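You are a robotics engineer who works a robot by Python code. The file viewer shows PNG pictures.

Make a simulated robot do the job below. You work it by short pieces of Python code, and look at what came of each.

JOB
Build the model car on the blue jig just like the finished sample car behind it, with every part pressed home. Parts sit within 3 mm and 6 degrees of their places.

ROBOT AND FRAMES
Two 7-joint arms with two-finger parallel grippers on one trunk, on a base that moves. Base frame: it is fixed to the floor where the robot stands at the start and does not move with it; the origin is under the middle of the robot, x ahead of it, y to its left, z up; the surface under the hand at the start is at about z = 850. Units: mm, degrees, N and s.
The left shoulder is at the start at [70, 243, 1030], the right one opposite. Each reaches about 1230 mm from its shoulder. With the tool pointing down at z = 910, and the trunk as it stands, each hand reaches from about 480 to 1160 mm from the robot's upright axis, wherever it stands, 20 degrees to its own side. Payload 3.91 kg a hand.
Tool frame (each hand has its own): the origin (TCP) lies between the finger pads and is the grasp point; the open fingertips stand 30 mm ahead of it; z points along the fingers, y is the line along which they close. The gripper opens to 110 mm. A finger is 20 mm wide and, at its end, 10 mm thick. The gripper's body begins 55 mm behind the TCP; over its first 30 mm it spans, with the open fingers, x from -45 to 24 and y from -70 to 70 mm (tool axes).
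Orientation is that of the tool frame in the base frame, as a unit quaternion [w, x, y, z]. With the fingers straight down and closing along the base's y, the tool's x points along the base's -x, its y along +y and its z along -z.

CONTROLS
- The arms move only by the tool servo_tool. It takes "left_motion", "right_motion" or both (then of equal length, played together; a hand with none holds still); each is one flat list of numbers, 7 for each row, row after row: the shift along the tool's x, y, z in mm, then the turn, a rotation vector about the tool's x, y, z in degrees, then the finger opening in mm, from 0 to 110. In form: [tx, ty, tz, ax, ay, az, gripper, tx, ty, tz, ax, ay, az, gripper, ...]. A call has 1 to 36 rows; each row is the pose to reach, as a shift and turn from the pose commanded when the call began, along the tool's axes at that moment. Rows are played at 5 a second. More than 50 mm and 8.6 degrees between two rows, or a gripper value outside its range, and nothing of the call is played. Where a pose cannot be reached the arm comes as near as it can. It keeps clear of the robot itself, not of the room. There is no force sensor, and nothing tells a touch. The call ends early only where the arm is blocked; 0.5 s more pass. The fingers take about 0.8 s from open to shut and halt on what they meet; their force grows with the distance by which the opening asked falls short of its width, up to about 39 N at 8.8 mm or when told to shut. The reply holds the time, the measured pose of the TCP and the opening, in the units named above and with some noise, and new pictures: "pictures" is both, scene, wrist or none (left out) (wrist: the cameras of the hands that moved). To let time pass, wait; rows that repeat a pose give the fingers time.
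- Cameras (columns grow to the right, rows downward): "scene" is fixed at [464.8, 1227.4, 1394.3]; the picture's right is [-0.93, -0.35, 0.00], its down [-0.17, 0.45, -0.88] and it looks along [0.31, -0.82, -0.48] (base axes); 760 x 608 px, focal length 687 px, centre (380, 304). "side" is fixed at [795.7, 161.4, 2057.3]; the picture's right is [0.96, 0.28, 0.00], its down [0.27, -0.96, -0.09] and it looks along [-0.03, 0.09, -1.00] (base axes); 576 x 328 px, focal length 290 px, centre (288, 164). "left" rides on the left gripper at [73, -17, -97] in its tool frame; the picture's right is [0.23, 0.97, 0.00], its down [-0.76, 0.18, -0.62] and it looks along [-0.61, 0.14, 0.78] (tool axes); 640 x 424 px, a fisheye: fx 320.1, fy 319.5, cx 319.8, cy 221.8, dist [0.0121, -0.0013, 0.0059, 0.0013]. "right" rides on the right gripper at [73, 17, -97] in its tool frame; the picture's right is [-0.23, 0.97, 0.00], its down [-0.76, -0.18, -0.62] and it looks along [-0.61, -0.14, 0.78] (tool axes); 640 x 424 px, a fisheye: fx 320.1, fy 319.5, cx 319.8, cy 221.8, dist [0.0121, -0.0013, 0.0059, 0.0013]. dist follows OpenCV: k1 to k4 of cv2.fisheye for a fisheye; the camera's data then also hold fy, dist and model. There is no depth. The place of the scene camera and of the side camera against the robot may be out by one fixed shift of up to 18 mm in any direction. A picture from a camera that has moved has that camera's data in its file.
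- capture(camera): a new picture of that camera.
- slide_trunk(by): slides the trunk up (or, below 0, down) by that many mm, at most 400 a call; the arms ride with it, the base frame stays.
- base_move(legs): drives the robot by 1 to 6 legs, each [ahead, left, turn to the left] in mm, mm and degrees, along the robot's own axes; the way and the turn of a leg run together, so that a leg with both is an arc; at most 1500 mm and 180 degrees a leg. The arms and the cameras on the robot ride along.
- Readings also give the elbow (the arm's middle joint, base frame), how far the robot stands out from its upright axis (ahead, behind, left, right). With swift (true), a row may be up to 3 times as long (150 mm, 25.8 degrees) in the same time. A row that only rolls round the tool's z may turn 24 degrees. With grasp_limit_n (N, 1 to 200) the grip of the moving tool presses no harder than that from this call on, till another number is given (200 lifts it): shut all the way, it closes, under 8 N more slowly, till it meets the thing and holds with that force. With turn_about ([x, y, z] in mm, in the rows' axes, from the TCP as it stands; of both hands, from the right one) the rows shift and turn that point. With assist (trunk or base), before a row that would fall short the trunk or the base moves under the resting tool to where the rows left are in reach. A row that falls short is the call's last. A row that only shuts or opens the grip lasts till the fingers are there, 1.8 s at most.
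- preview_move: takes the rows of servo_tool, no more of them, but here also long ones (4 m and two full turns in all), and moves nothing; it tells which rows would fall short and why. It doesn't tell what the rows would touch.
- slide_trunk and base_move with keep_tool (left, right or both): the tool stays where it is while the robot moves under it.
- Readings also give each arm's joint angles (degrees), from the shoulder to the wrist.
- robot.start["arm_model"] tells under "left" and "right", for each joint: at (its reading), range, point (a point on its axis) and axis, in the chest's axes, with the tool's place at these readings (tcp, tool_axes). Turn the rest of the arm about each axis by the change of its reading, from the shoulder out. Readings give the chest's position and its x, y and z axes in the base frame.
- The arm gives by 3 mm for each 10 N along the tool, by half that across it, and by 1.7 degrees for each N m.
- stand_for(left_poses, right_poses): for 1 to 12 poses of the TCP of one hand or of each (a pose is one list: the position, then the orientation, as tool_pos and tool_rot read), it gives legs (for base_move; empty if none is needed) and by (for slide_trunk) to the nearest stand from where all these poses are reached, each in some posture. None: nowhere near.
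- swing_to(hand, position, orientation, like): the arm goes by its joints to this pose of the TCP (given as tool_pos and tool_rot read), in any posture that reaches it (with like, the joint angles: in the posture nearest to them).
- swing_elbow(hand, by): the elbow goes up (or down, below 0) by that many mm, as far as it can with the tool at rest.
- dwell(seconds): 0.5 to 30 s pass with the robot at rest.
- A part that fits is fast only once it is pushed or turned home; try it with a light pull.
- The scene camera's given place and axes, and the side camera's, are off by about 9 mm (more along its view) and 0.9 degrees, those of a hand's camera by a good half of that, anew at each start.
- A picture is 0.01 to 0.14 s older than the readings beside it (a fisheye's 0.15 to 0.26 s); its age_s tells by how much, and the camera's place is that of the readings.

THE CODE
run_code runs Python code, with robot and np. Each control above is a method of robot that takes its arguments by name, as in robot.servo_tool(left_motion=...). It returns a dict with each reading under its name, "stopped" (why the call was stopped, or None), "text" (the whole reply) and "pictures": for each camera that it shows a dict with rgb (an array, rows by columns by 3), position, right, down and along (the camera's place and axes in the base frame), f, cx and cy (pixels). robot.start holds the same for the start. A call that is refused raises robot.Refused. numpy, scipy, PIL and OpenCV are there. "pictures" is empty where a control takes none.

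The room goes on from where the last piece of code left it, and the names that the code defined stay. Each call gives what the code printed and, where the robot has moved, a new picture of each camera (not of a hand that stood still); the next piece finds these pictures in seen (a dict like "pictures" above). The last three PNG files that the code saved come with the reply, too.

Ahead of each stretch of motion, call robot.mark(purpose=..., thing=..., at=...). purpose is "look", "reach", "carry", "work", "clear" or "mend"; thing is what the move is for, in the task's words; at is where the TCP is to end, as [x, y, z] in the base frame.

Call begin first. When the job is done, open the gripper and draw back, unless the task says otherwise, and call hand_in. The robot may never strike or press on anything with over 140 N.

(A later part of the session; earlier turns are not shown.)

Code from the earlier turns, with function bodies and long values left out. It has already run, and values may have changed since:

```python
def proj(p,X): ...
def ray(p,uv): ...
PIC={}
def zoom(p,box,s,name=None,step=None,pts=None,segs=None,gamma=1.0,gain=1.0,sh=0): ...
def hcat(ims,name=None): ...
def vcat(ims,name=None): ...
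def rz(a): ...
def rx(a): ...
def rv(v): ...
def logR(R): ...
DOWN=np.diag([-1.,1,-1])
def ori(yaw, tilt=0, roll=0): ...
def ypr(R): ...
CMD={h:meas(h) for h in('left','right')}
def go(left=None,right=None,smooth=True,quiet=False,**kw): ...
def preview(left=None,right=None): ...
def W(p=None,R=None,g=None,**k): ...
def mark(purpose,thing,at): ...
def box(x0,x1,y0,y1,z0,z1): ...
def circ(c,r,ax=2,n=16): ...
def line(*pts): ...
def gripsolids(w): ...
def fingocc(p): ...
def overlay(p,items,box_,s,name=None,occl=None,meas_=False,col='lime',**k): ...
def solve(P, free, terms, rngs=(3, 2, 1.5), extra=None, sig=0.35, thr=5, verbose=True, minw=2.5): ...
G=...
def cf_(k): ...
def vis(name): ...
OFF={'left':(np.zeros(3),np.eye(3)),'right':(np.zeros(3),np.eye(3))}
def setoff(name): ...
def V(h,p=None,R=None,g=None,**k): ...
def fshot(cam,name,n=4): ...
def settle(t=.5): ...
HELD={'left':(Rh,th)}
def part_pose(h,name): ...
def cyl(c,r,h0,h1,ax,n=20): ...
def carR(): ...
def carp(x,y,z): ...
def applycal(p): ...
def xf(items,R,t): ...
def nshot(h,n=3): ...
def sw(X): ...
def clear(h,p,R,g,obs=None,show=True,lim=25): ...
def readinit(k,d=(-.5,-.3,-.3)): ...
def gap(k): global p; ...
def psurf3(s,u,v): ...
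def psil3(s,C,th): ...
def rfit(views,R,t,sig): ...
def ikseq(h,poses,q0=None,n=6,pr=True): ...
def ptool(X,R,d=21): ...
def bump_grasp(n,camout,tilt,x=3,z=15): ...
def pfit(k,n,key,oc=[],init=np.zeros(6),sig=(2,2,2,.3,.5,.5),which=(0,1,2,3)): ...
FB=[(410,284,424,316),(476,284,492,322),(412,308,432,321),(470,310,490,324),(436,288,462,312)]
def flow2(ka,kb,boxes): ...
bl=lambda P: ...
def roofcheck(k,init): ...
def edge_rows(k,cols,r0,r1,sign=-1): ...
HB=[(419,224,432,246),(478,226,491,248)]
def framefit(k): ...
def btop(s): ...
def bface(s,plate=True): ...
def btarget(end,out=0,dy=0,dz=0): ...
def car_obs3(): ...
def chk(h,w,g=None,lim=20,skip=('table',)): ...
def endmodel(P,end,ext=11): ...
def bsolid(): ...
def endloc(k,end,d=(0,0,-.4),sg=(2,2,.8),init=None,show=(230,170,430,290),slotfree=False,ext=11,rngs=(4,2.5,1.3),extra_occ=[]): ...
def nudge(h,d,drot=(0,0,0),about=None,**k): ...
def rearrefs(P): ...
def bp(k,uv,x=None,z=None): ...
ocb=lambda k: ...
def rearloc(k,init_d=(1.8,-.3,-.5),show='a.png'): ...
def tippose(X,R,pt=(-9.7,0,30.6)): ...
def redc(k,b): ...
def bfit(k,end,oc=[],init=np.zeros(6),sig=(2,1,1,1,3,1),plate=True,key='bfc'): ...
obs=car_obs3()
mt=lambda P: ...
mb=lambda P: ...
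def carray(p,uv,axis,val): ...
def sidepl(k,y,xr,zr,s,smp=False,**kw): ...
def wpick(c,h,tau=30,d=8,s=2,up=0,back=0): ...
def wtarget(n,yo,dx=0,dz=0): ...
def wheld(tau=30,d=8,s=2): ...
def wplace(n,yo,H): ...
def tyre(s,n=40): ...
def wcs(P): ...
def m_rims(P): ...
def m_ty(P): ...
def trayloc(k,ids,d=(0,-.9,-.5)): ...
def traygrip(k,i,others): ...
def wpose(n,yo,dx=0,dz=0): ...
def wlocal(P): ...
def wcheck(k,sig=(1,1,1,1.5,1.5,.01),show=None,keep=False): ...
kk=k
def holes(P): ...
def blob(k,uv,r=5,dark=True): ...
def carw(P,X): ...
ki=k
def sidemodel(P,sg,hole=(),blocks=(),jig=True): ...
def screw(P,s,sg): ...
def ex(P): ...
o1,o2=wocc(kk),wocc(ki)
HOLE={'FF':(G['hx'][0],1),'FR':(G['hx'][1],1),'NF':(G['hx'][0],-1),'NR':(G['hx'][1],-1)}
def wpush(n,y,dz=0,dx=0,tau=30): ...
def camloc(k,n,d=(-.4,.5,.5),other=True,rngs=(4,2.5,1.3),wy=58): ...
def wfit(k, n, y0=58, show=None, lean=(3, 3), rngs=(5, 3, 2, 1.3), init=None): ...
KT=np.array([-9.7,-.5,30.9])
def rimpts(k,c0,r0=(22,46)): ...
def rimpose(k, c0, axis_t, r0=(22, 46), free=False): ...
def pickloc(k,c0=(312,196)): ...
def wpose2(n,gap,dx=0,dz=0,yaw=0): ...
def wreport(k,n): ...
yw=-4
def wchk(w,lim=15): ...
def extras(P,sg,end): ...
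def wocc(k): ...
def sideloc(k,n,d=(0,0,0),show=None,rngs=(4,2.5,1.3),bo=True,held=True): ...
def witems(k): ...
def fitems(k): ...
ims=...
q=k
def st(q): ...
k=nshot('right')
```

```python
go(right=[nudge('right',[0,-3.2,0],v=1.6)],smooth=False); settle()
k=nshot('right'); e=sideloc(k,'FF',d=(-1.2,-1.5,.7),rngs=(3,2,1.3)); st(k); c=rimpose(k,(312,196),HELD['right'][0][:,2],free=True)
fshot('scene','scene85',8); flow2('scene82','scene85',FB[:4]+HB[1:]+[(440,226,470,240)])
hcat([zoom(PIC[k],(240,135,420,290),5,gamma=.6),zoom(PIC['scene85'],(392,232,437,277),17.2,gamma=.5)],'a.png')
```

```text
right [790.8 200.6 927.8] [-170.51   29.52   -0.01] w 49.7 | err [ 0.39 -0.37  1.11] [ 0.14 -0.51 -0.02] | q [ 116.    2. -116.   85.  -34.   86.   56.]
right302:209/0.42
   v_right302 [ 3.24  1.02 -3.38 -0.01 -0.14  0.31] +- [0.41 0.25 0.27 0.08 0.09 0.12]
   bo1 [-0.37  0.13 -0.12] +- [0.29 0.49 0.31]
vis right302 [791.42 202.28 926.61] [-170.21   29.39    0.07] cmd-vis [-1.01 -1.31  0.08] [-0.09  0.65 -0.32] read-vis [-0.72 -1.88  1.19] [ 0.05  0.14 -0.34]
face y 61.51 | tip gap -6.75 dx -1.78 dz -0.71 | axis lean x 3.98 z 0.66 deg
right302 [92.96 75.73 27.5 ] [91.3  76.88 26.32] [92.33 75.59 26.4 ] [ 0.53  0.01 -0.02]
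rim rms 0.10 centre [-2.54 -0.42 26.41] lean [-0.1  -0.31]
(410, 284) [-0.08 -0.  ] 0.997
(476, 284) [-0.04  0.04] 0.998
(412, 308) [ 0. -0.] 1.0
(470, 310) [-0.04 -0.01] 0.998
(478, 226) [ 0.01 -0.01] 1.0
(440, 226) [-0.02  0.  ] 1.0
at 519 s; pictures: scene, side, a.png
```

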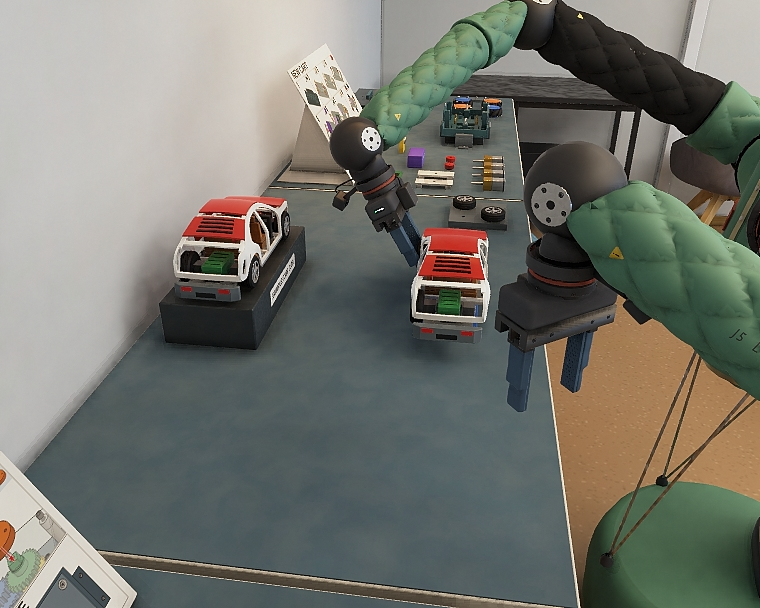

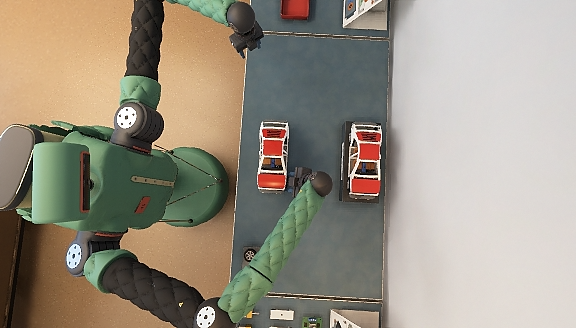

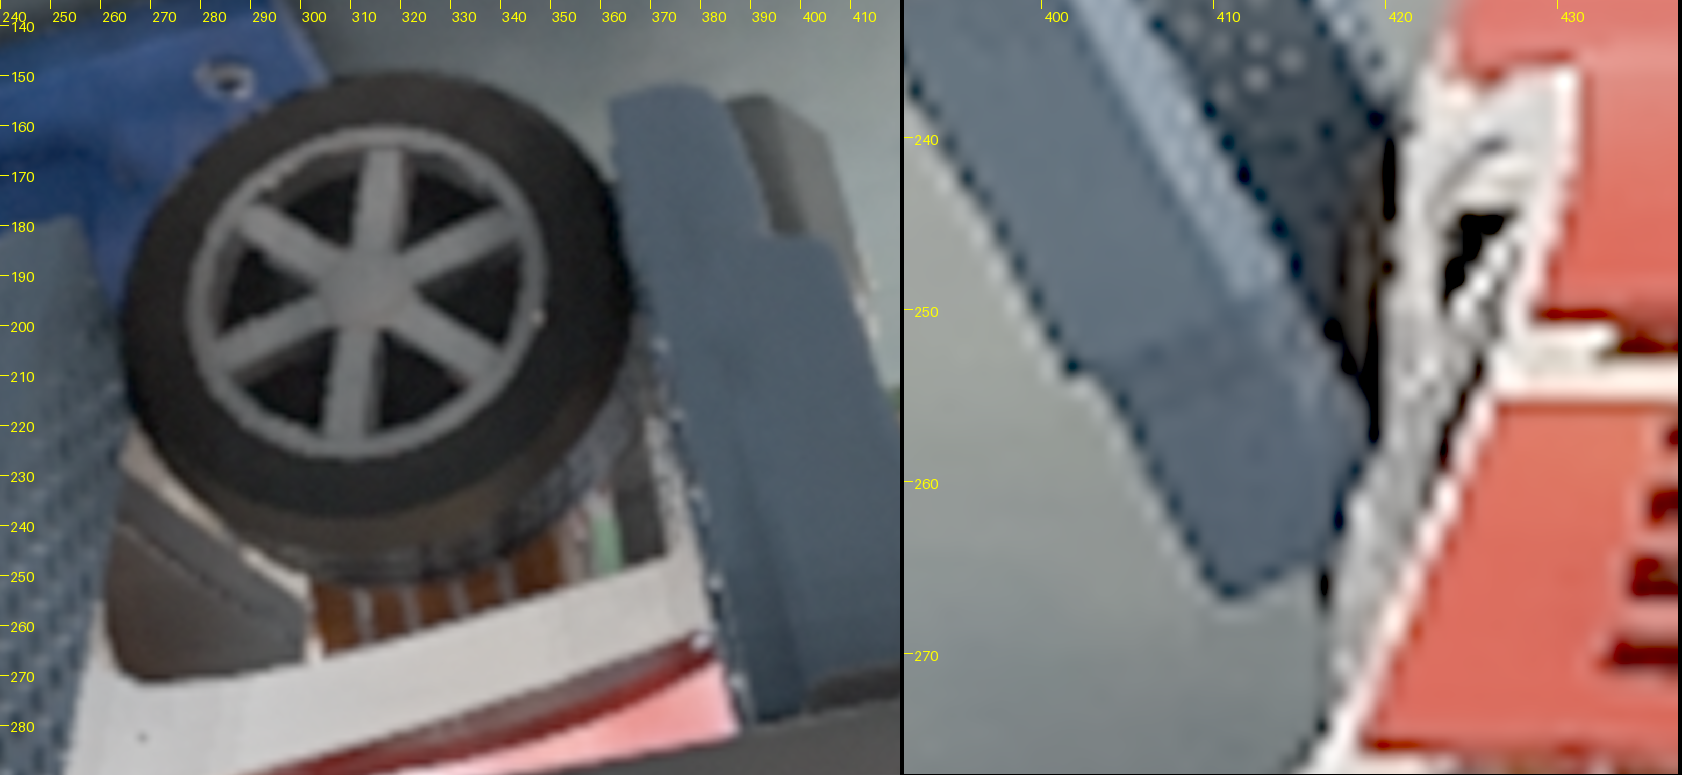

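```python
def wpush(n,y,dz=0,dx=0,tau=30):
    x,sg=HOLE[n]; R=ori(ypr(carR()@DOWN)[0]+(-90 if sg>0 else 90),tau); return carp(x+dx,sg*y,4.9+dz)-R@KT,R
OFF['right']=(np.array([.3,-.5,0]),rz(-.35))
mark('clear','wheel',wpush('FF',71)[0])
go(right=[nudge('right',[0,.9,0],n=1),W(g=55.5,n=3),nudge('right',[0,9,0],v=4.5),V('right',*wpush('FF',71,dx=-1,dz=-.5),v=7)],smooth=False,grasp_limit_n=5); settle()
ko=nshot('right'); sideloc(ko,'FF',d=(-1,-1.2,.7),held=False); wfit(ko,'FF',61.5,lean=(8,8),show=(230,130,420,290))
fshot('scene','scene86',8); flow2('scene82','scene86',FB[:4]+HB[1:]+[(440,226,470,240)])
```

```text
right [805.9 206.9 928.1] [-166.73   29.77    0.16] w 56.9 | err [-2.71 -1.5   1.5 ] [-0.08 -0.26 -0.1 ] | q [ 115.    0. -116.   81.  -36.   89.   52.]
right303:192/0.43
   v_right303 [ 3.45  2.21 -1.83  0.02 -0.09  0.33] +- [0.41 0.31 0.27 0.08 0.09 0.13]
   bo1 [0. 0. 0.] +- [0.6 0.6 0.4]
vis right303 [808.11 208.81 926.95] [-166.43   29.6     0.18] cmd-vis [ 0.49 -0.41 -0.35] [ 0.06  0.43 -0.21] read-vis [-2.21 -1.91  0.95] [-0.02  0.17 -0.31]
corner dx -0.95 y 70.94 dz -0.32
right303:41/0.73
   wf [67.1   3.2  -3.4   0.01 -0.01] +- [0.62 0.41 0.48 0.2  0.2 ]
(410, 284) [0.96 0.43] 0.983
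(476, 284) [0.92 0.06] 0.992
(412, 308) [1.16 0.44] 0.977
(470, 310) [0.88 0.08] 0.985
(478, 226) [-0.27  0.14] 0.97
(440, 226) [-0.7   0.06] 0.996
at 522 s; pictures: scene, right, side, a.png
```

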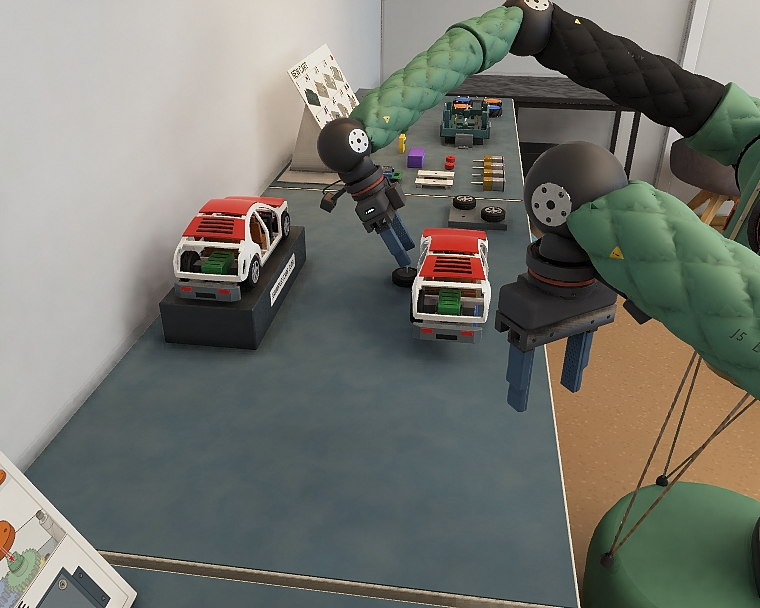

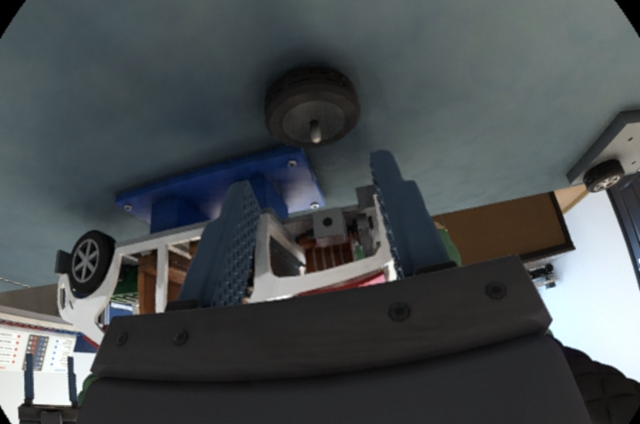

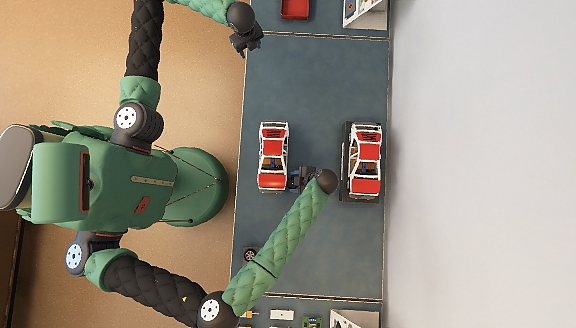

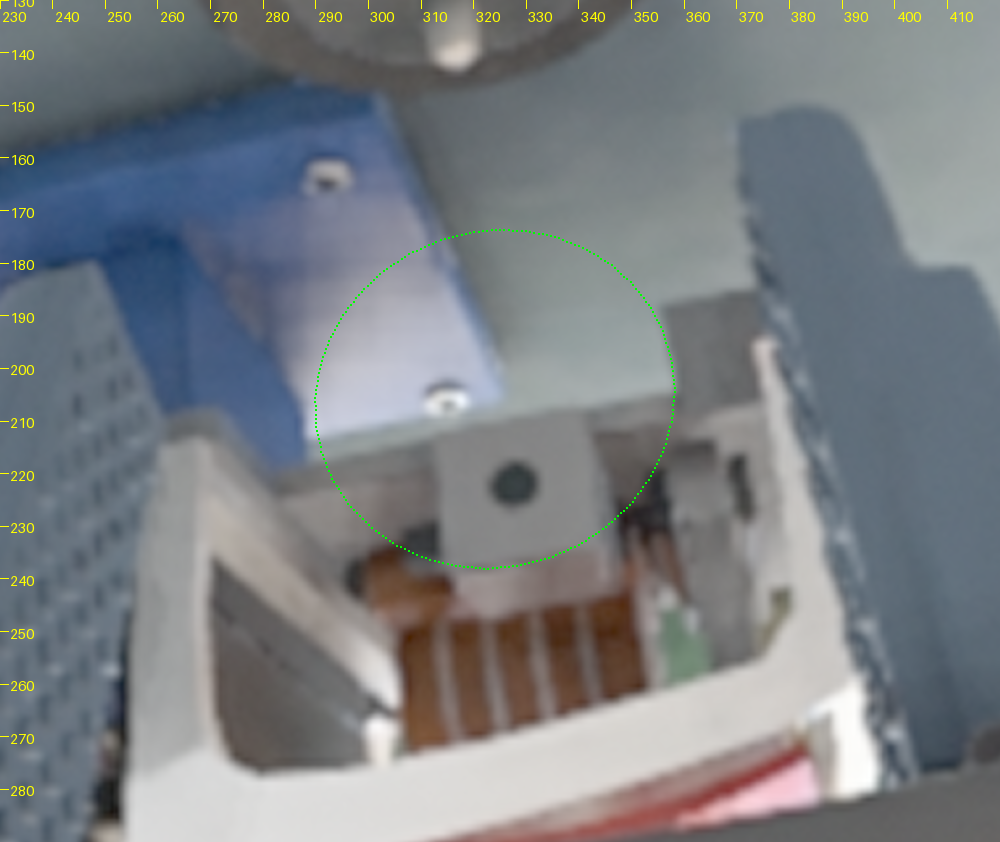

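```python
k=nshot('right',6); sideloc(k,'FF',d=(-1.6,-1.6,.8),held=False); kf=k
vcat([hcat([zoom(PIC[k],(255,55,375,155),8,gamma=.45),zoom(PIC['scene86'],(385,258,425,292),20,gamma=.5)]),overlay(PIC[k],sidemodel(G,1,(1,),(1,))+[circ(screw(G,1,s),2) for s in(1,-1)],(250,140,400,260),1300,gamma=.55,occl=[])],'a.png')
```

```text
right304:191/0.42
   v_right304 [ 3.48  2.24 -1.84  0.02 -0.09  0.35] +- [0.41 0.31 0.27 0.08 0.09 0.13]
   bo1 [0. 0. 0.] +- [0.6 0.6 0.4]
vis right304 [808.14 208.84 926.94] [-166.42   29.6     0.18] cmd-vis [ 0.46 -0.43 -0.34] [ 0.06  0.43 -0.22] read-vis [-2.24 -1.94  0.96] [-0.02  0.17 -0.33]
corner dx -0.97 y 70.98 dz -0.33
at 522 s; pictures: a.png
```

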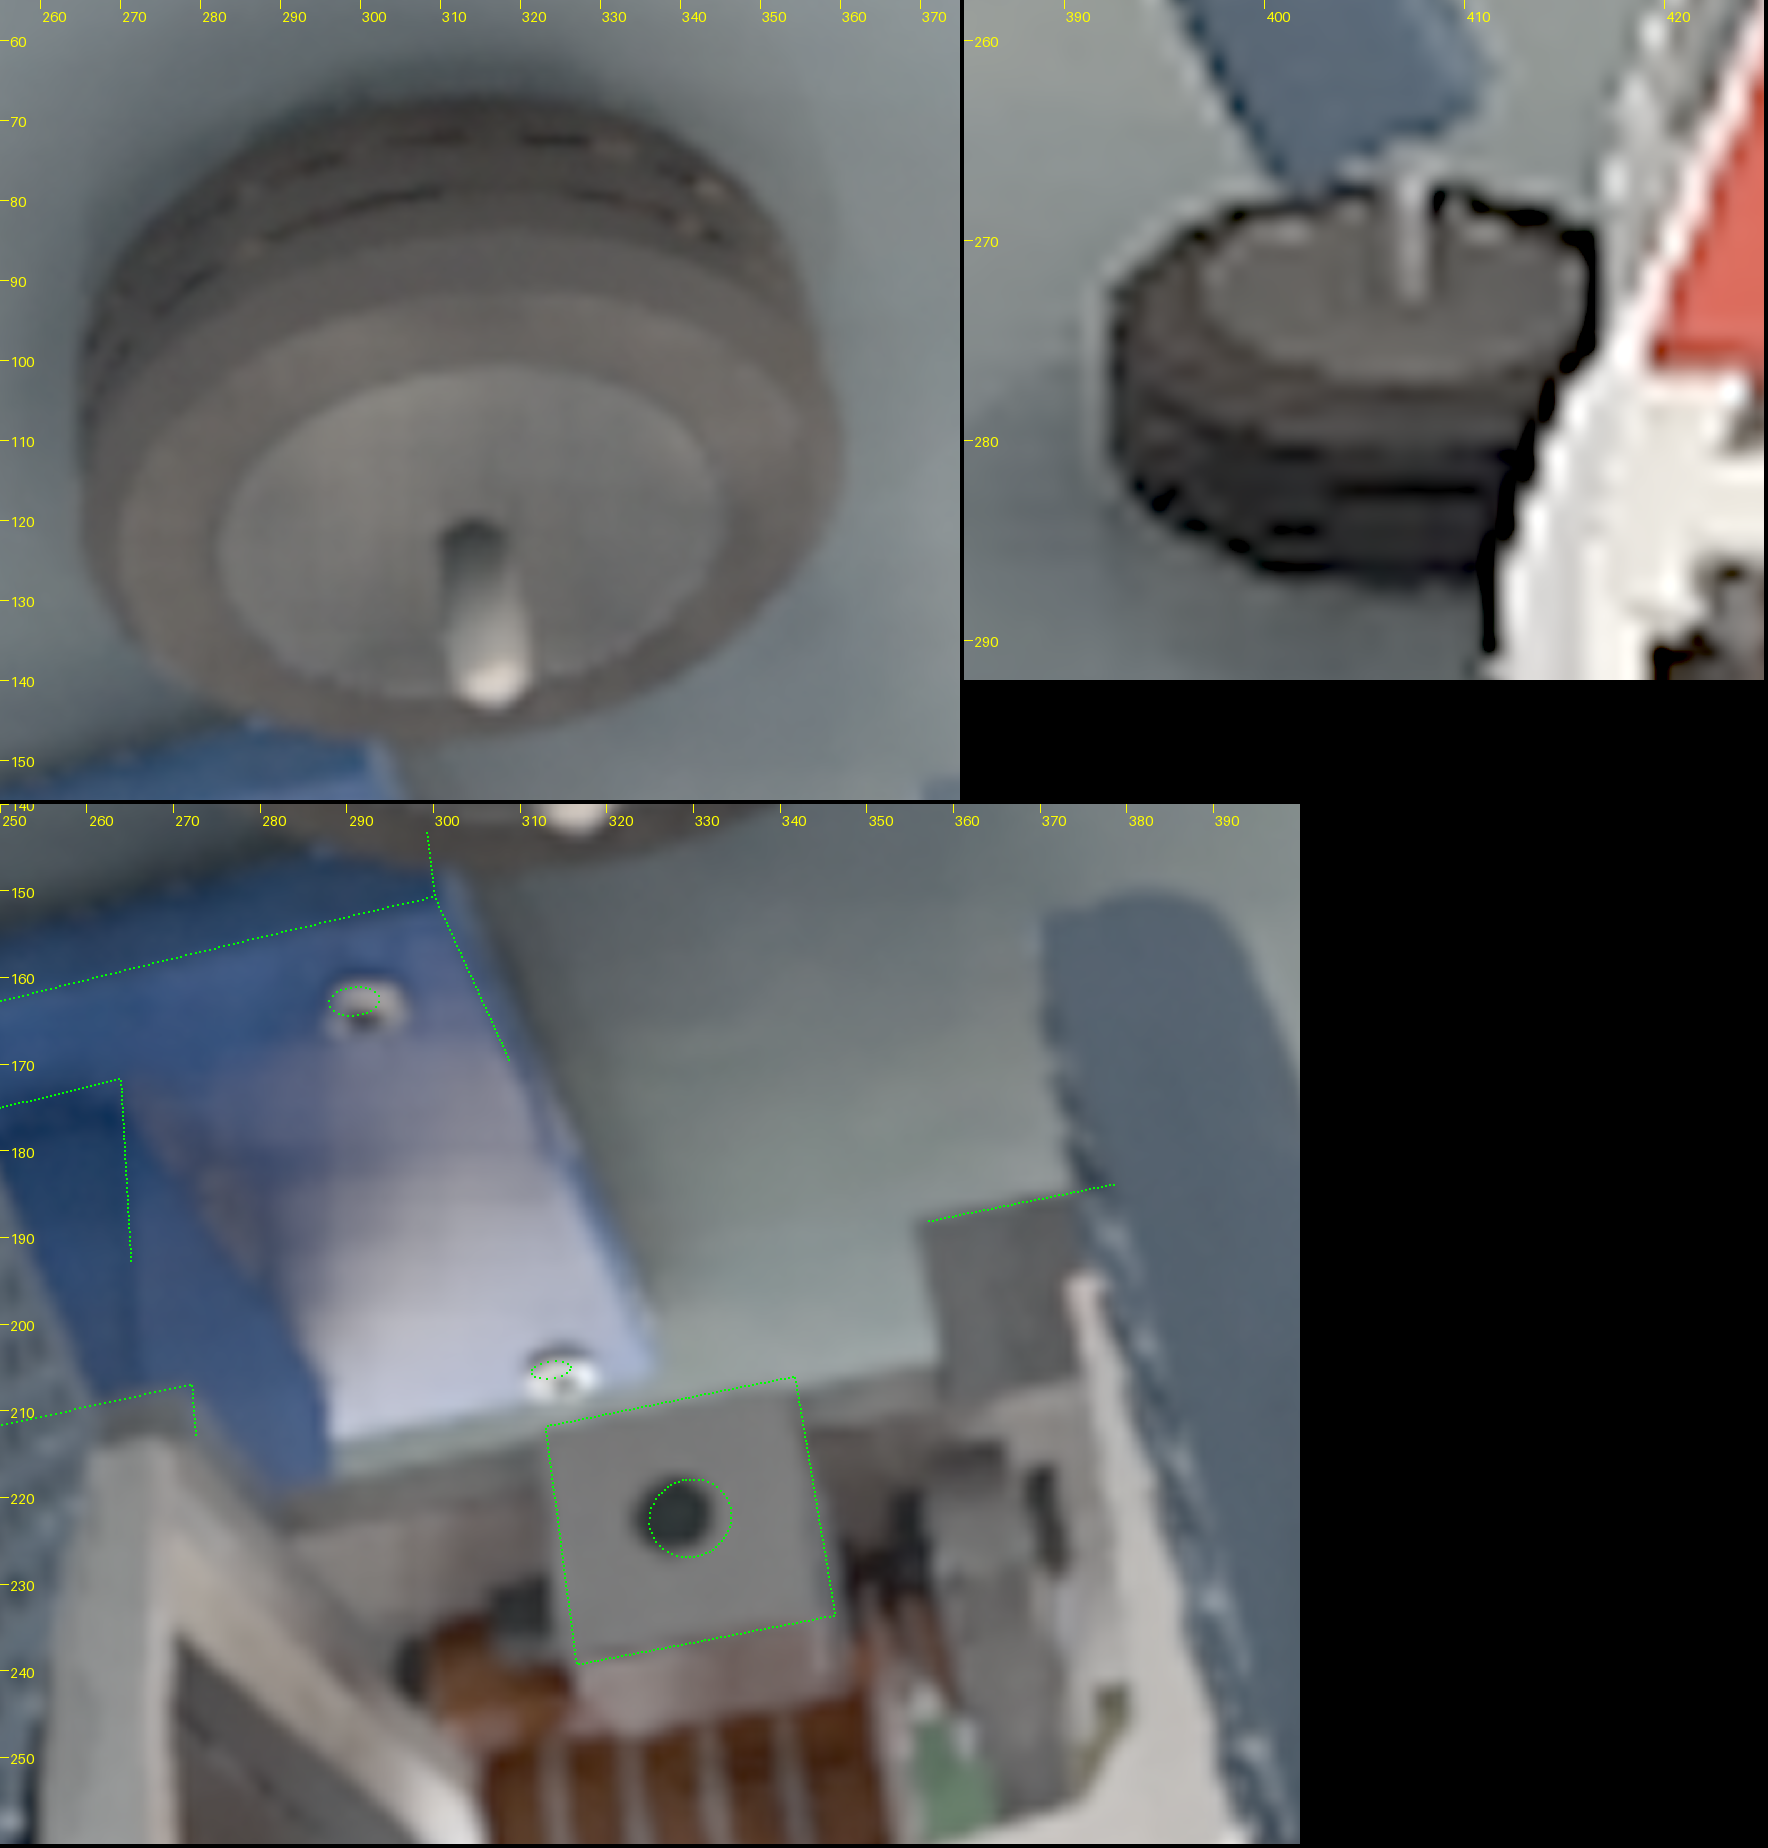

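```python
hF3=blob(kf,(327.7,222),7); print(hF3)
ks=[kk,ki,kf]; fr={}; D={kk:(0,1,.8),ki:(0,1,.8),kf:(-1.2,-1,.8)}
for q in ks: fr['v_'+q]=((2,2,2,.1,.1,.2),readinit(q,D[q])); G['v_'+q]=fr['v_'+q][1].copy(); applycal(PIC[q])
o3=fingocc(PIC[kf])+[cyl(carp(88,78,0)[:2],27,849,868,2,24)]
fr.update({'jd':((1,1,.5,.3),np.zeros(4)),'jg2':(.4,G['jigs'][:7].copy()),'hx':(.3,np.array([89.2,-94.55])),'hz':((.2,.01),np.array([4.85,2.85]))})
def ex2(P): return np.r_[ex(P)[8:],(proj(cf_(kf)(P),carw(P,[P['hx'][0],37.74,P['hz'][0]]))[0]-hF3)/.1]
solve(G,fr,[(kk,cf_(kk),lambda P:sidemodel(P,1,(),(1,-1)),o1),(ki,cf_(ki),lambda P:sidemodel(P,1,(),(1,)),o2),(kf,cf_(kf),lambda P:[it for i,it in enumerate(sidemodel(P,1,(),(1,))) if i!=3]+extras(P,1,1)[:1],o3)],(3,2,1.3),thr=3,extra=ex2)
print(ex2(G).round(1))
HOLE={'FF':(G['hx'][0],1),'FR':(G['hx'][1],1),'NF':(G['hx'][0],-1),'NR':(G['hx'][1],-1)}
for q in ks: applycal(PIC[q]); setoff(q)
overlay(PIC[kf],sidemodel(G,1,(1,),(1,))+extras(G,1,1),(50,130,400,300),1700,'a.png',gamma=.55,occl=[])
```

```text
[327.66 221.99]
right283:232/0.29 right284:245/0.32 right304:223/0.40
   v_right283 [ 1.72 -0.45 -1.26 -0.03  0.03  0.27] +- [0.43 0.3  0.3  0.08 0.09 0.11]
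   v_right284 [ 2.93  0.93 -1.76  0.04  0.01  0.22] +- [0.45 0.32 0.24 0.07 0.09 0.13]
   v_right304 [ 4.04  1.26 -1.36 -0.04 -0.06  0.19] +- [0.42 0.22 0.21 0.06 0.09 0.13]
   jd [-0.48 -0.24 -0.59  0.11] +- [0.34 0.17 0.34 0.1 ]
   jg2 [79.38 45.    6.14 22.06 49.32 29.53 46.43] +- [0.16 0.31 0.32 0.17 0.15 0.31 0.4 ]
   hx [ 89.19 -94.61] +- [0.12 0.19]
   hz [4.9  2.85] +- [0.08 0.01]
[-0.1 -0.7 -0.4  0.1 -0.8  0.2  0.3  0.4]
vis right283 [776.98 390.28 989.86] [-165.8    29.9     0.23] cmd-vis [ 1.21  1.38 -0.62] [-0.05  0.16 -0.41] read-vis [-0.48  1.32  1.04] [ 0.14  0.04 -0.27]
vis right284 [756.78 385.08 924.52] [-166.3    30.32    0.25] cmd-vis [ 1.71  1.25 -0.75] [-0.06 -0.03 -0.34] read-vis [0.02 0.52 0.58] [ 0.15  0.21 -0.37]
vis right304 [808.7  207.87 927.41] [-166.6    29.64    0.24] cmd-vis [-0.09  0.54 -0.81] [ 0.12  0.4  -0.07] read-vis [-2.8  -0.97  0.49] [ 0.04  0.14 -0.17]
at 522 s; pictures: a.png
```

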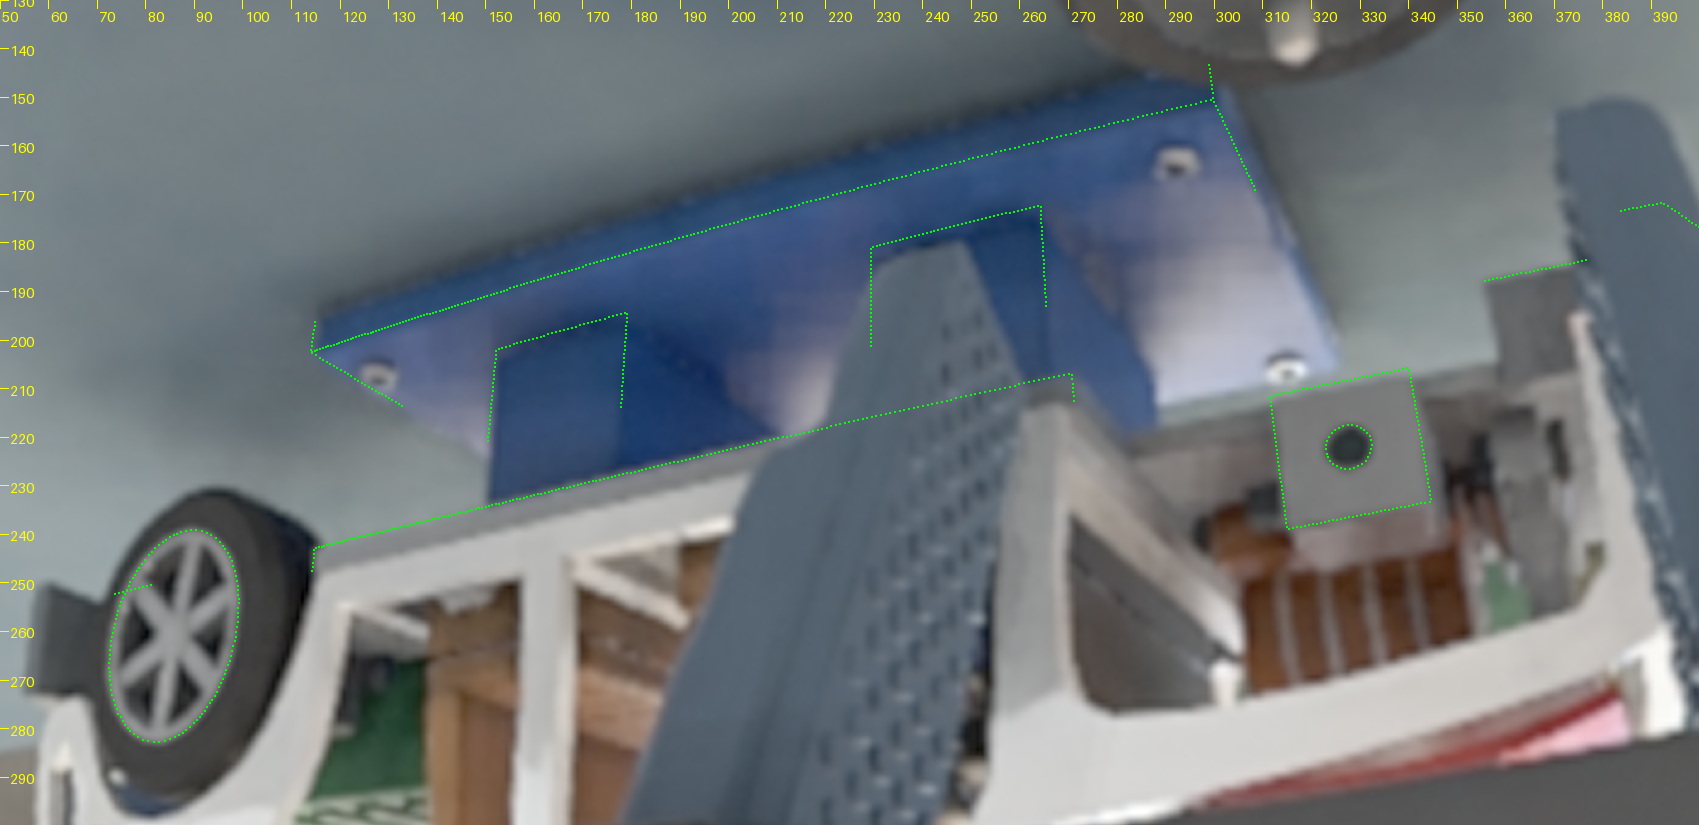

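```python
for q in('right297','right298','right299','right300','right301','right302'):
    import io,contextlib
    with contextlib.redirect_stdout(io.StringIO()) as f: e=sideloc(q,'FF',d=(-1,-.7,.6),rngs=(3,2,1.3))
    print(q,f.getvalue().splitlines()[-1])
p=PIC[kf]; C=p['position']; d=ray(p,(314.5,122.5))[0]; X=C+d*(868.5-C[2])/d[2]; print(X,(X-G['car'][:3])@carR())
G['fw']=np.r_[X,0,0]; G['fs']=np.array([17.2,22.8,25.5,3,17.5])
def fwpose(P): return rv(np.r_[P['fw'][3:5],0]),P['fw'][:3]
def m_fw(P):
    ri,r1,R,c,Wd=P['fs']; Rw,t=fwpose(P); u=(C-t)@Rw; a0=np.arctan2(u[1],u[0])
    def arc(r,z,a1,a2): a=a0+np.radians(np.linspace(a1,a2,19)); return ('L',np.c_[r*np.cos(a),r*np.sin(a),np.full(19,z)])
    return xf([arc(ri,0,-180,180),arc(r1,0,-70,70),arc(r1,0,135,225),arc(R,-c,-70,70),arc(R,-c,85,115),arc(R,-c,-115,-85),arc(R,-Wd+c,-65,65)],Rw,t)
solve(G,{'fw':((3,3,1.5,4,4),G['fw'].copy()),'fs':((1,.7,.2,.7,1),G['fs'].copy())},[(kf,cf_(kf),m_fw,True)],(4,3,2,1.3),thr=2)
Rw,t=fwpose(G)
pin=[circ([0,0,0],2.5,2,16),circ([0,0,10.5],2.5,2,16),line((0,0,0),(0,0,13))]
overlay(p,m_fw(G)+xf(pin,Rw,t),(255,55,375,155),1200,'a.png',gamma=.45,occl=[])
```

```text
right297 face y 73.07 | tip gap 4.80 dx -0.04 dz -0.92 | axis lean x 3.99 z 0.19 deg
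right298 face y 66.46 | tip gap -1.80 dx 1.65 dz 0.25 | axis lean x 4.12 z 0.41 deg
right299 face y 66.50 | tip gap -1.76 dx 1.73 dz 0.40 | axis lean x 4.16 z 1.09 deg
right300 face y 65.94 | tip gap -2.33 dx 0.34 dz -1.03 | axis lean x 3.95 z 0.20 deg
right301 face y 63.41 | tip gap -4.86 dx -0.42 dz -0.43 | axis lean x 4.05 z 0.25 deg
right302 face y 61.60 | tip gap -6.66 dx -0.44 dz -0.46 | axis lean x 4.13 z 0.61 deg
[799.31 199.25 868.5 ] [ 96.1   83.79 -31.8 ]
right304:200/0.27
   fw [797.22 199.36 866.89   0.01  -0.07] +- [0.85 0.11 0.72 0.26 0.39]
   fs [16.6  22.93 25.32  2.71 18.31] +- [0.14 0.19 0.16 0.15 0.29]
at 522 s; pictures: a.png
```

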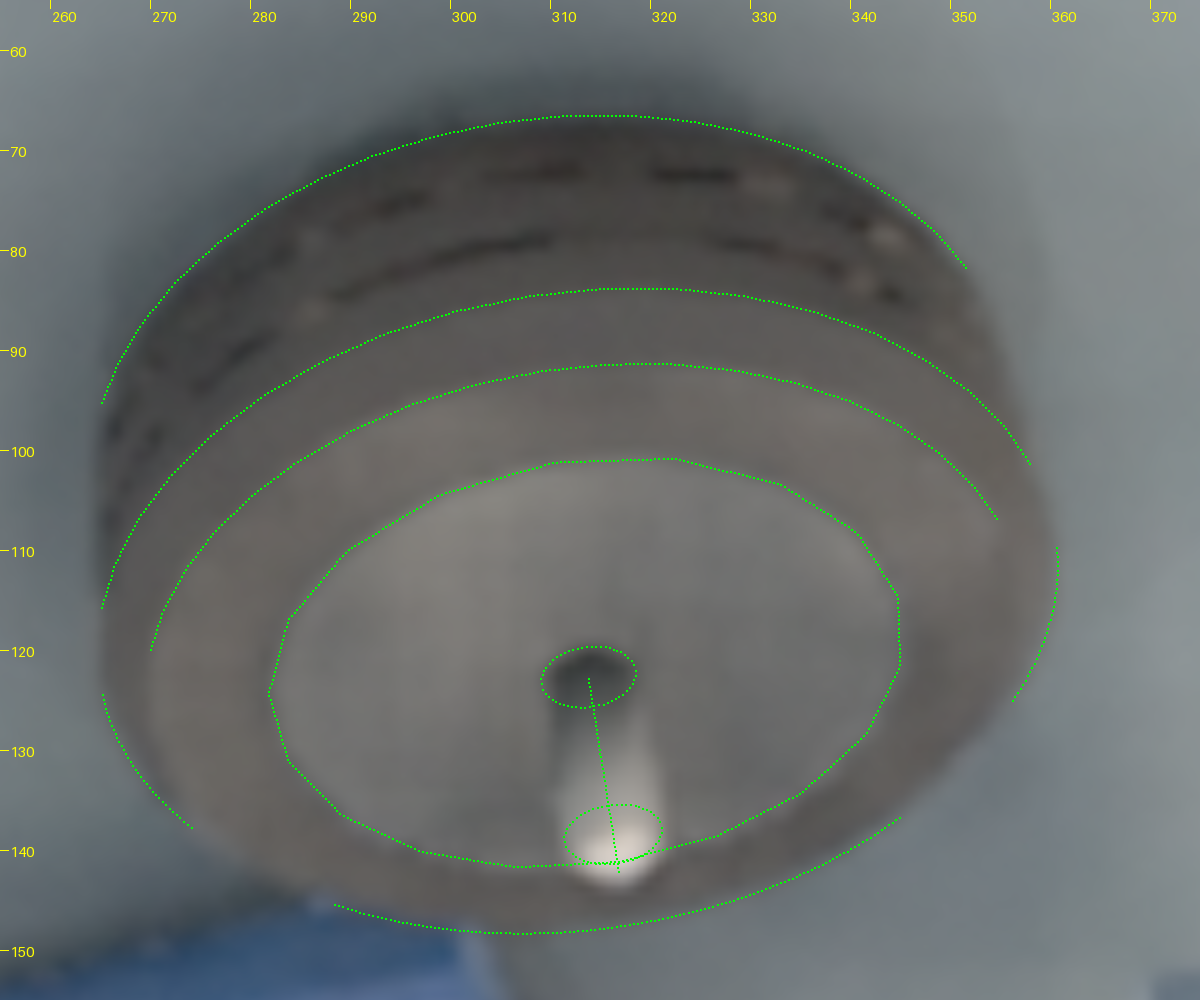

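```python
cF=G['fw'][:3].copy(); TZ=849.4
KL=np.array([9.7,-.5,30.9])
RA=ori(150,40)
def apick(up=0,back=0): return np.r_[cF[:2],TZ+3.5+up]+rz(150)[:,0]*0-RA@KL-RA[:,2]*back,RA
p0,R0=CMD['right']
OFF['right']=(np.array([.5,.8,-.7]),rz(-.2))
wr=[W(p0+carR()@[6,16,6],g=60,v=18),V('right',*apick(up=34,back=10),g=62,v=18,w=7),V('right',*apick(up=20),v=10)]
chk('right',wr,lim=22); print('grasp'); clear('right',*apick(),62,obs,lim=25)
q=ikseq('right',[apick(30),apick()],n=8)
# held at the pick: local z = outward (down now)
pA,_=apick(); Rw=rz(150)@rx(180); HA=(RA.T@Rw,RA.T@(np.r_[cF[:2],TZ]-pA)); print(HA)
RB=ori(-166.2,-50); print('axis at set-down',RB@HA[0][:,2])
cS=np.array([835,20,TZ+25.4]); pB=cS-RB@HA[1]; clear('right',pB,RB,62,obs,lim=45)
q=ikseq('right',[(pA+[10,-30,60],ori(160,25)),(pB+[0,0,40],RB),(pB,RB)],q,n=10)
RC=ori(-166.2,30); pC=cS-rz(13.8)[:,0]*6+[0,0,-.5]-RC@KT; clear('right',pC,RC,62,obs,lim=45)
q=ikseq('right',[(pC,RC)],q,n=10)
```

```text
right [817. 207. 929.] [(21.0, 'fing', 'c_low')]
right [823. 203. 931.] [(19.7, 'fing', 'c_low')]
right [821. 200. 929.] [(13.1, 'fing', 'c_low')]
right [819. 198. 928.] [(6.4, 'fing', 'c_low')]
right [818. 196. 927.] [(0.2, 'fing', 'c_low'), (22.0, 'fing', 'c_ch')]
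right [816. 193. 925.] [(-3.8, 'fing', 'c_low'), (17.1, 'fing', 'c_ch')]
right [814. 191. 923.] [(-7.4, 'fing', 'c_low'), (12.8, 'fing', 'c_ch')]
right [812. 191. 916.] [(-7.1, 'fing', 'c_low'), (8.9, 'fing', 'c_ch')]
right [809. 193. 907.] [(-4.4, 'fing', 'c_low'), (6.9, 'fing', 'c_ch')]
right [808. 194. 902.] [(-3.6, 'fing', 'c_low'), (5.9, 'fing', 'c_ch')]
grasp
right [808. 193. 883.] [150.  40.   0.] [(3.3, 'fing', 'table'), (4.6, 'fing', 'c_low'), (10.5, 'body', 'c_low'), (15.4, 'fing', 'c_ch')]
right [808. 193. 913.] [150.  40.   0.] q [ 97.  14. -96.  86. -43.  79.  97.] err 0.0 0.0
right [808. 193. 883.] [150.  40.   0.] q [ 94.  14. -96.  86. -45.  78.  96.] err 0.0 0.0
(array([[-0.77, -0.  ,  0.64],
       [-0.  , -1.  , -0.  ],
       [ 0.64, -0.  ,  0.77]]), array([11.95, -0.5 , 33.58]))
axis at set-down [0.97 0.24 0.  ]
right [803.  12. 887.] [-166.2  -50.     0. ] [(10.2, 'body', 'tray'), (10.4, 'fing', 'table'), (32.3, 'fing', 'tray'), (39.1, 'body', 'table')]
right [818. 163. 943.] [160.  25.   0.] q [ 105.   13. -100.   88.  -50.   83.   90.] err 0.0 0.0
right [803.  12. 927.] [-166.  -50.    0.] q [ 100.   35.  -99.  129. -135.   77.   89.] err 0.0 0.0
right [803.  12. 887.] [-166.  -50.    0.] q [  96.   35.  -99.  129. -140.   77.   90.] err 0.0 0.0
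right [852.  24. 896.] [-166.2   30.     0. ] [(15.0, 'fing', 'table')]
right [852.  24. 896.] [-166.   30.    0.] q [ 107.   18. -112.   87.  -49.   95.   48.] err 0.0 0.0
at 522 s; pictures: none, as the robot has not moved
```

```python
for ps in(160,166,172,180):
    RA=ori(ps,40)
    def apick(up=0,back=0): return np.r_[cF[:2],TZ+3.5+up]-RA@KL-RA[:,2]*back,RA
    clear('right',*apick(),62,obs,lim=45); clear('right',*apick(4,28),62,obs,lim=35)
cS=np.array([868,50,TZ+25.4]); pB=cS-RB@HA[1]; clear('right',pB,RB,62,obs,lim=45)
pC=cS-rz(13.8)[:,0]*6+[0,0,-.5]-RC@KT; clear('right',pC,RC,62,obs,lim=45)
```

```text
right [809. 195. 883.] [160.  40.   0.] [(3.3, 'fing', 'table'), (10.0, 'fing', 'c_low'), (17.3, 'body', 'c_low'), (19.6, 'fing', 'c_ch'), (32.3, 'cam', 'table'), (33.8, 'fing', 'jig')]
right [826. 188. 908.] [160.  40.   0.] [(8.4, 'fing', 'c_low'), (25.4, 'fing', 'c_ch'), (28.8, 'fing', 'table')]
right [809. 196. 883.] [166.  40.   0.] [(3.3, 'fing', 'table'), (13.1, 'fing', 'c_low'), (21.4, 'body', 'c_low'), (22.3, 'fing', 'c_ch'), (32.3, 'cam', 'table'), (36.2, 'cam', 'plinth'), (37.0, 'fing', 'jig'), (44.6, 'fing', 'c_deck')]
right [827. 192. 908.] [166.  40.   0.] [(11.8, 'fing', 'c_low'), (28.8, 'fing', 'table'), (29.6, 'fing', 'c_ch')]
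right [809. 197. 883.] [172.  40.   0.] [(3.3, 'fing', 'table'), (16.4, 'fing', 'c_low'), (25.2, 'fing', 'c_ch'), (25.4, 'body', 'c_low'), (25.4, 'cam', 'plinth'), (32.3, 'cam', 'table'), (34.0, 'fing', 'jig'), (36.5, 'wrist', 'smp_mid'), (42.0, 'fing', 'c_deck'), (44.5, 'cam', 'smp_low')]
right [827. 195. 908.] [172.  40.   0.] [(15.5, 'fing', 'c_low'), (25.2, 'cam', 'plinth'), (28.8, 'fing', 'table'), (33.0, 'cam', 'smp_low'), (33.9, 'fing', 'c_ch')]
right [810. 199. 883.] [180.  40.   0.] [(3.3, 'fing', 'table'), (19.4, 'cam', 'plinth'), (21.1, 'fing', 'c_low'), (28.6, 'wrist', 'smp_mid'), (29.5, 'fing', 'jig'), (29.6, 'fing', 'c_ch'), (30.7, 'body', 'c_low'), (32.3, 'cam', 'table'), (35.9, 'cam', 'smp_low'), (38.6, 'fing', 'c_deck'), (41.1, 'wrist', 'smp_low'), (42.9, 'cam', 'smp_mid'), (43.7, 'fing', 'c_l1')]
right [828. 199. 908.] [180.  40.   0.] [(18.4, 'cam', 'smp_low'), (19.9, 'cam', 'plinth'), (20.5, 'fing', 'c_low'), (23.2, 'cam', 'smp_mid'), (28.8, 'fing', 'table'), (31.8, 'wrist', 'smp_mid')]
right [836.  42. 887.] [-166.2  -50.     0. ] [(10.4, 'fing', 'table'), (29.8, 'body', 'tray'), (39.1, 'body', 'table')]
right [885.  54. 896.] [-166.2   30.     0. ] [(15.0, 'fing', 'table')]
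at 522 s; pictures: none, as the robot has not moved
```

```python
RA=ori(168,40)
wr=[W(p0+carR()@[3,20,2],g=60,v=14),V('right',*apick(6,34),g=62,v=12,w=6),V('right',*apick(4,24),v=8)]
chk('right',wr,lim=14); preview(right=wr)
mark('mend','wheel',apick()[0])
go(right=wr); settle()
k=nshot('right'); print(k); kq=k
G['v_'+k]=readinit(k,(-1,-.3,.3)); applycal(PIC[k])
def m_fw(P,k):
    C=PIC[k]['position']; ri,r1,R,c,Wd=P['fs']; Rw,t=fwpose(P); u=(C-t)@Rw; a0=np.arctan2(u[1],u[0])
    def arc(r,z,a1,a2,n=19): a=a0+np.radians(np.linspace(a1,a2,n)); return ('L',np.c_[r*np.cos(a),r*np.sin(a),np.full(n,z)])
    return xf([arc(ri,0,-180,180,37),arc(r1,0,-70,70),arc(r1,0,135,225),arc(R,-c,-70,70),arc(R,-Wd+c,-65,65)],Rw,t)
overlay(PIC[k],m_fw(G,k)+sidemodel(G,1,(1,),(1,)),(150,90,470,320),1400,'a.png',gamma=.5)
```

```text
right [827. 193. 908.] [(12.4, 'fing', 'c_low')]
right [825. 194. 904.] [(12.5, 'fing', 'c_low')]
right every row is in reach
right [823.9 191.8 905.8] [167.67  40.01  -0.03] w 62.0 | err [-0.97 -2.08  1.31] [ 0.03  0.   -0.15] | q [ 111.    5. -118.   80.  -24.   82.   68.]
right305
at 525 s; pictures: scene, right, side, a.png
```

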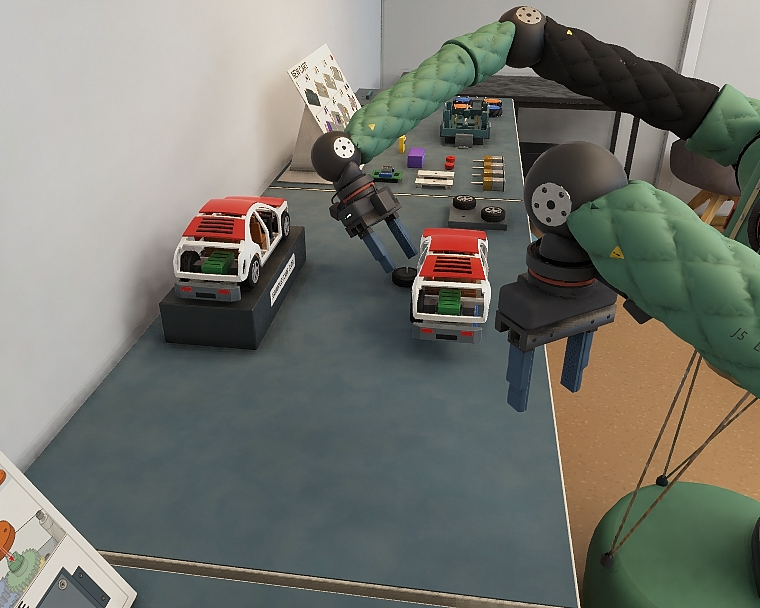

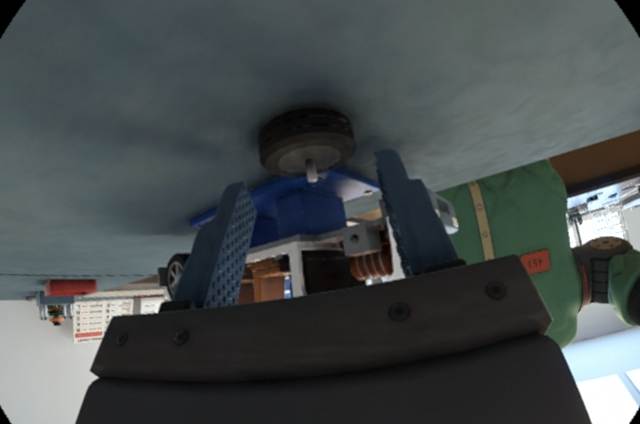

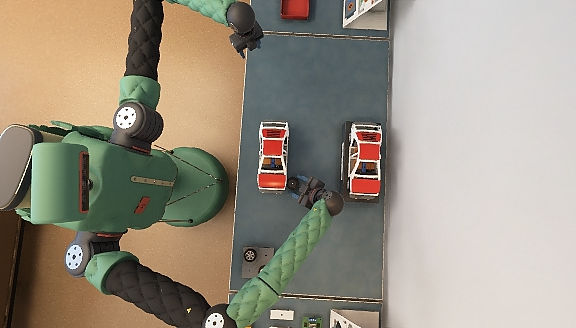

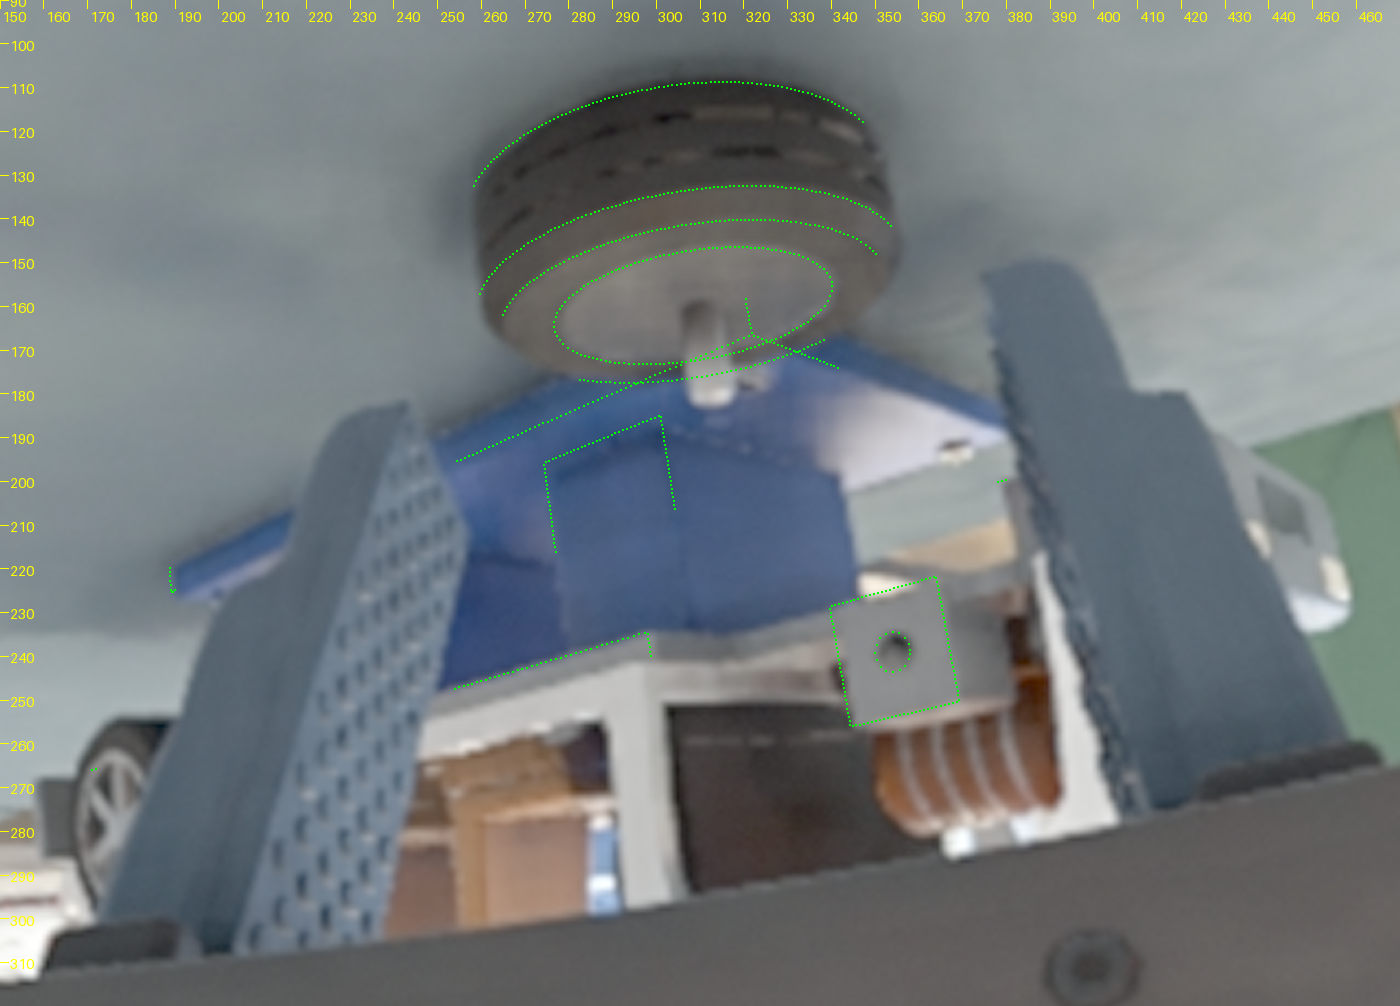

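```python
v0=G['v_'+k].copy(); oc=fingocc(PIC[k])
solve(G,{'v_'+k:((2,2,2,.08,.08,.15),v0)},[(k,cf_(k),lambda P:m_fw(P,k)+sidemodel(P,1,(1,),(1,),False)[5:]+sidemodel(P,1,jig=False)[:1],oc)],(2.5,2,1.3),thr=2.5); applycal(PIC[k]); setoff(k)
go(right=[V('right',*apick(.5,0),v=7)]); settle()
k=nshot('right'); v0=readinit(k,(-1,-.3,.3)); G['v_'+k]=v0.copy(); applycal(PIC[k]); oc=fingocc(PIC[k])
solve(G,{'v_'+k:((2,2,2,.08,.08,.15),v0)},[(k,cf_(k),lambda P:m_fw(P,k)+sidemodel(P,1,(1,),(1,),False)[5:],oc)],(3,2,1.3),thr=2.5); applycal(PIC[k]); setoff(k)
t,R=vis(k); print((t+R@KL-np.r_[cF[:2],TZ])@rz(168))
overlay(PIC[k],m_fw(G,k)+sidemodel(G,1,(1,),(1,),False),(200,110,430,290),1200,'a.png',gamma=.5)
```

```text
right305:222/0.33
   v_right305 [ 3.2   0.21 -1.22  0.01 -0.01  0.2 ] +- [0.25 0.15 0.16 0.07 0.07 0.12]
vis right305 [824.74 192.64 905.46] [167.83  39.94   0.02] cmd-vis [ 0.13  1.23 -0.97] [ 0.03  0.05 -0.04] read-vis [-0.64 -0.94  0.34] [ 0.06  0.05 -0.19]
right [809.1 195.4 884.7] [167.62  40.     0.11] w 62.0 | err [-0.31 -2.11  2.36] [-0.11 -0.04 -0.27] | q [ 110.    5. -118.   83.  -25.   80.   68.]
right306:196/0.52
   v_right306 [ 2.46 -0.76 -2.15  0.04 -0.04  0.24] +- [0.34 0.14 0.14 0.07 0.07 0.12]
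vis right306 [809.21 196.92 883.57] [167.92  40.     0.05] cmd-vis [ 0.2   0.6  -1.24] [0.07 0.04 0.  ] read-vis [-1.11  0.38 -0.27] [-0.04  0.01 -0.27]
[ 0.2  -0.59  4.27]
at 527 s; pictures: scene, right, side, a.png
```

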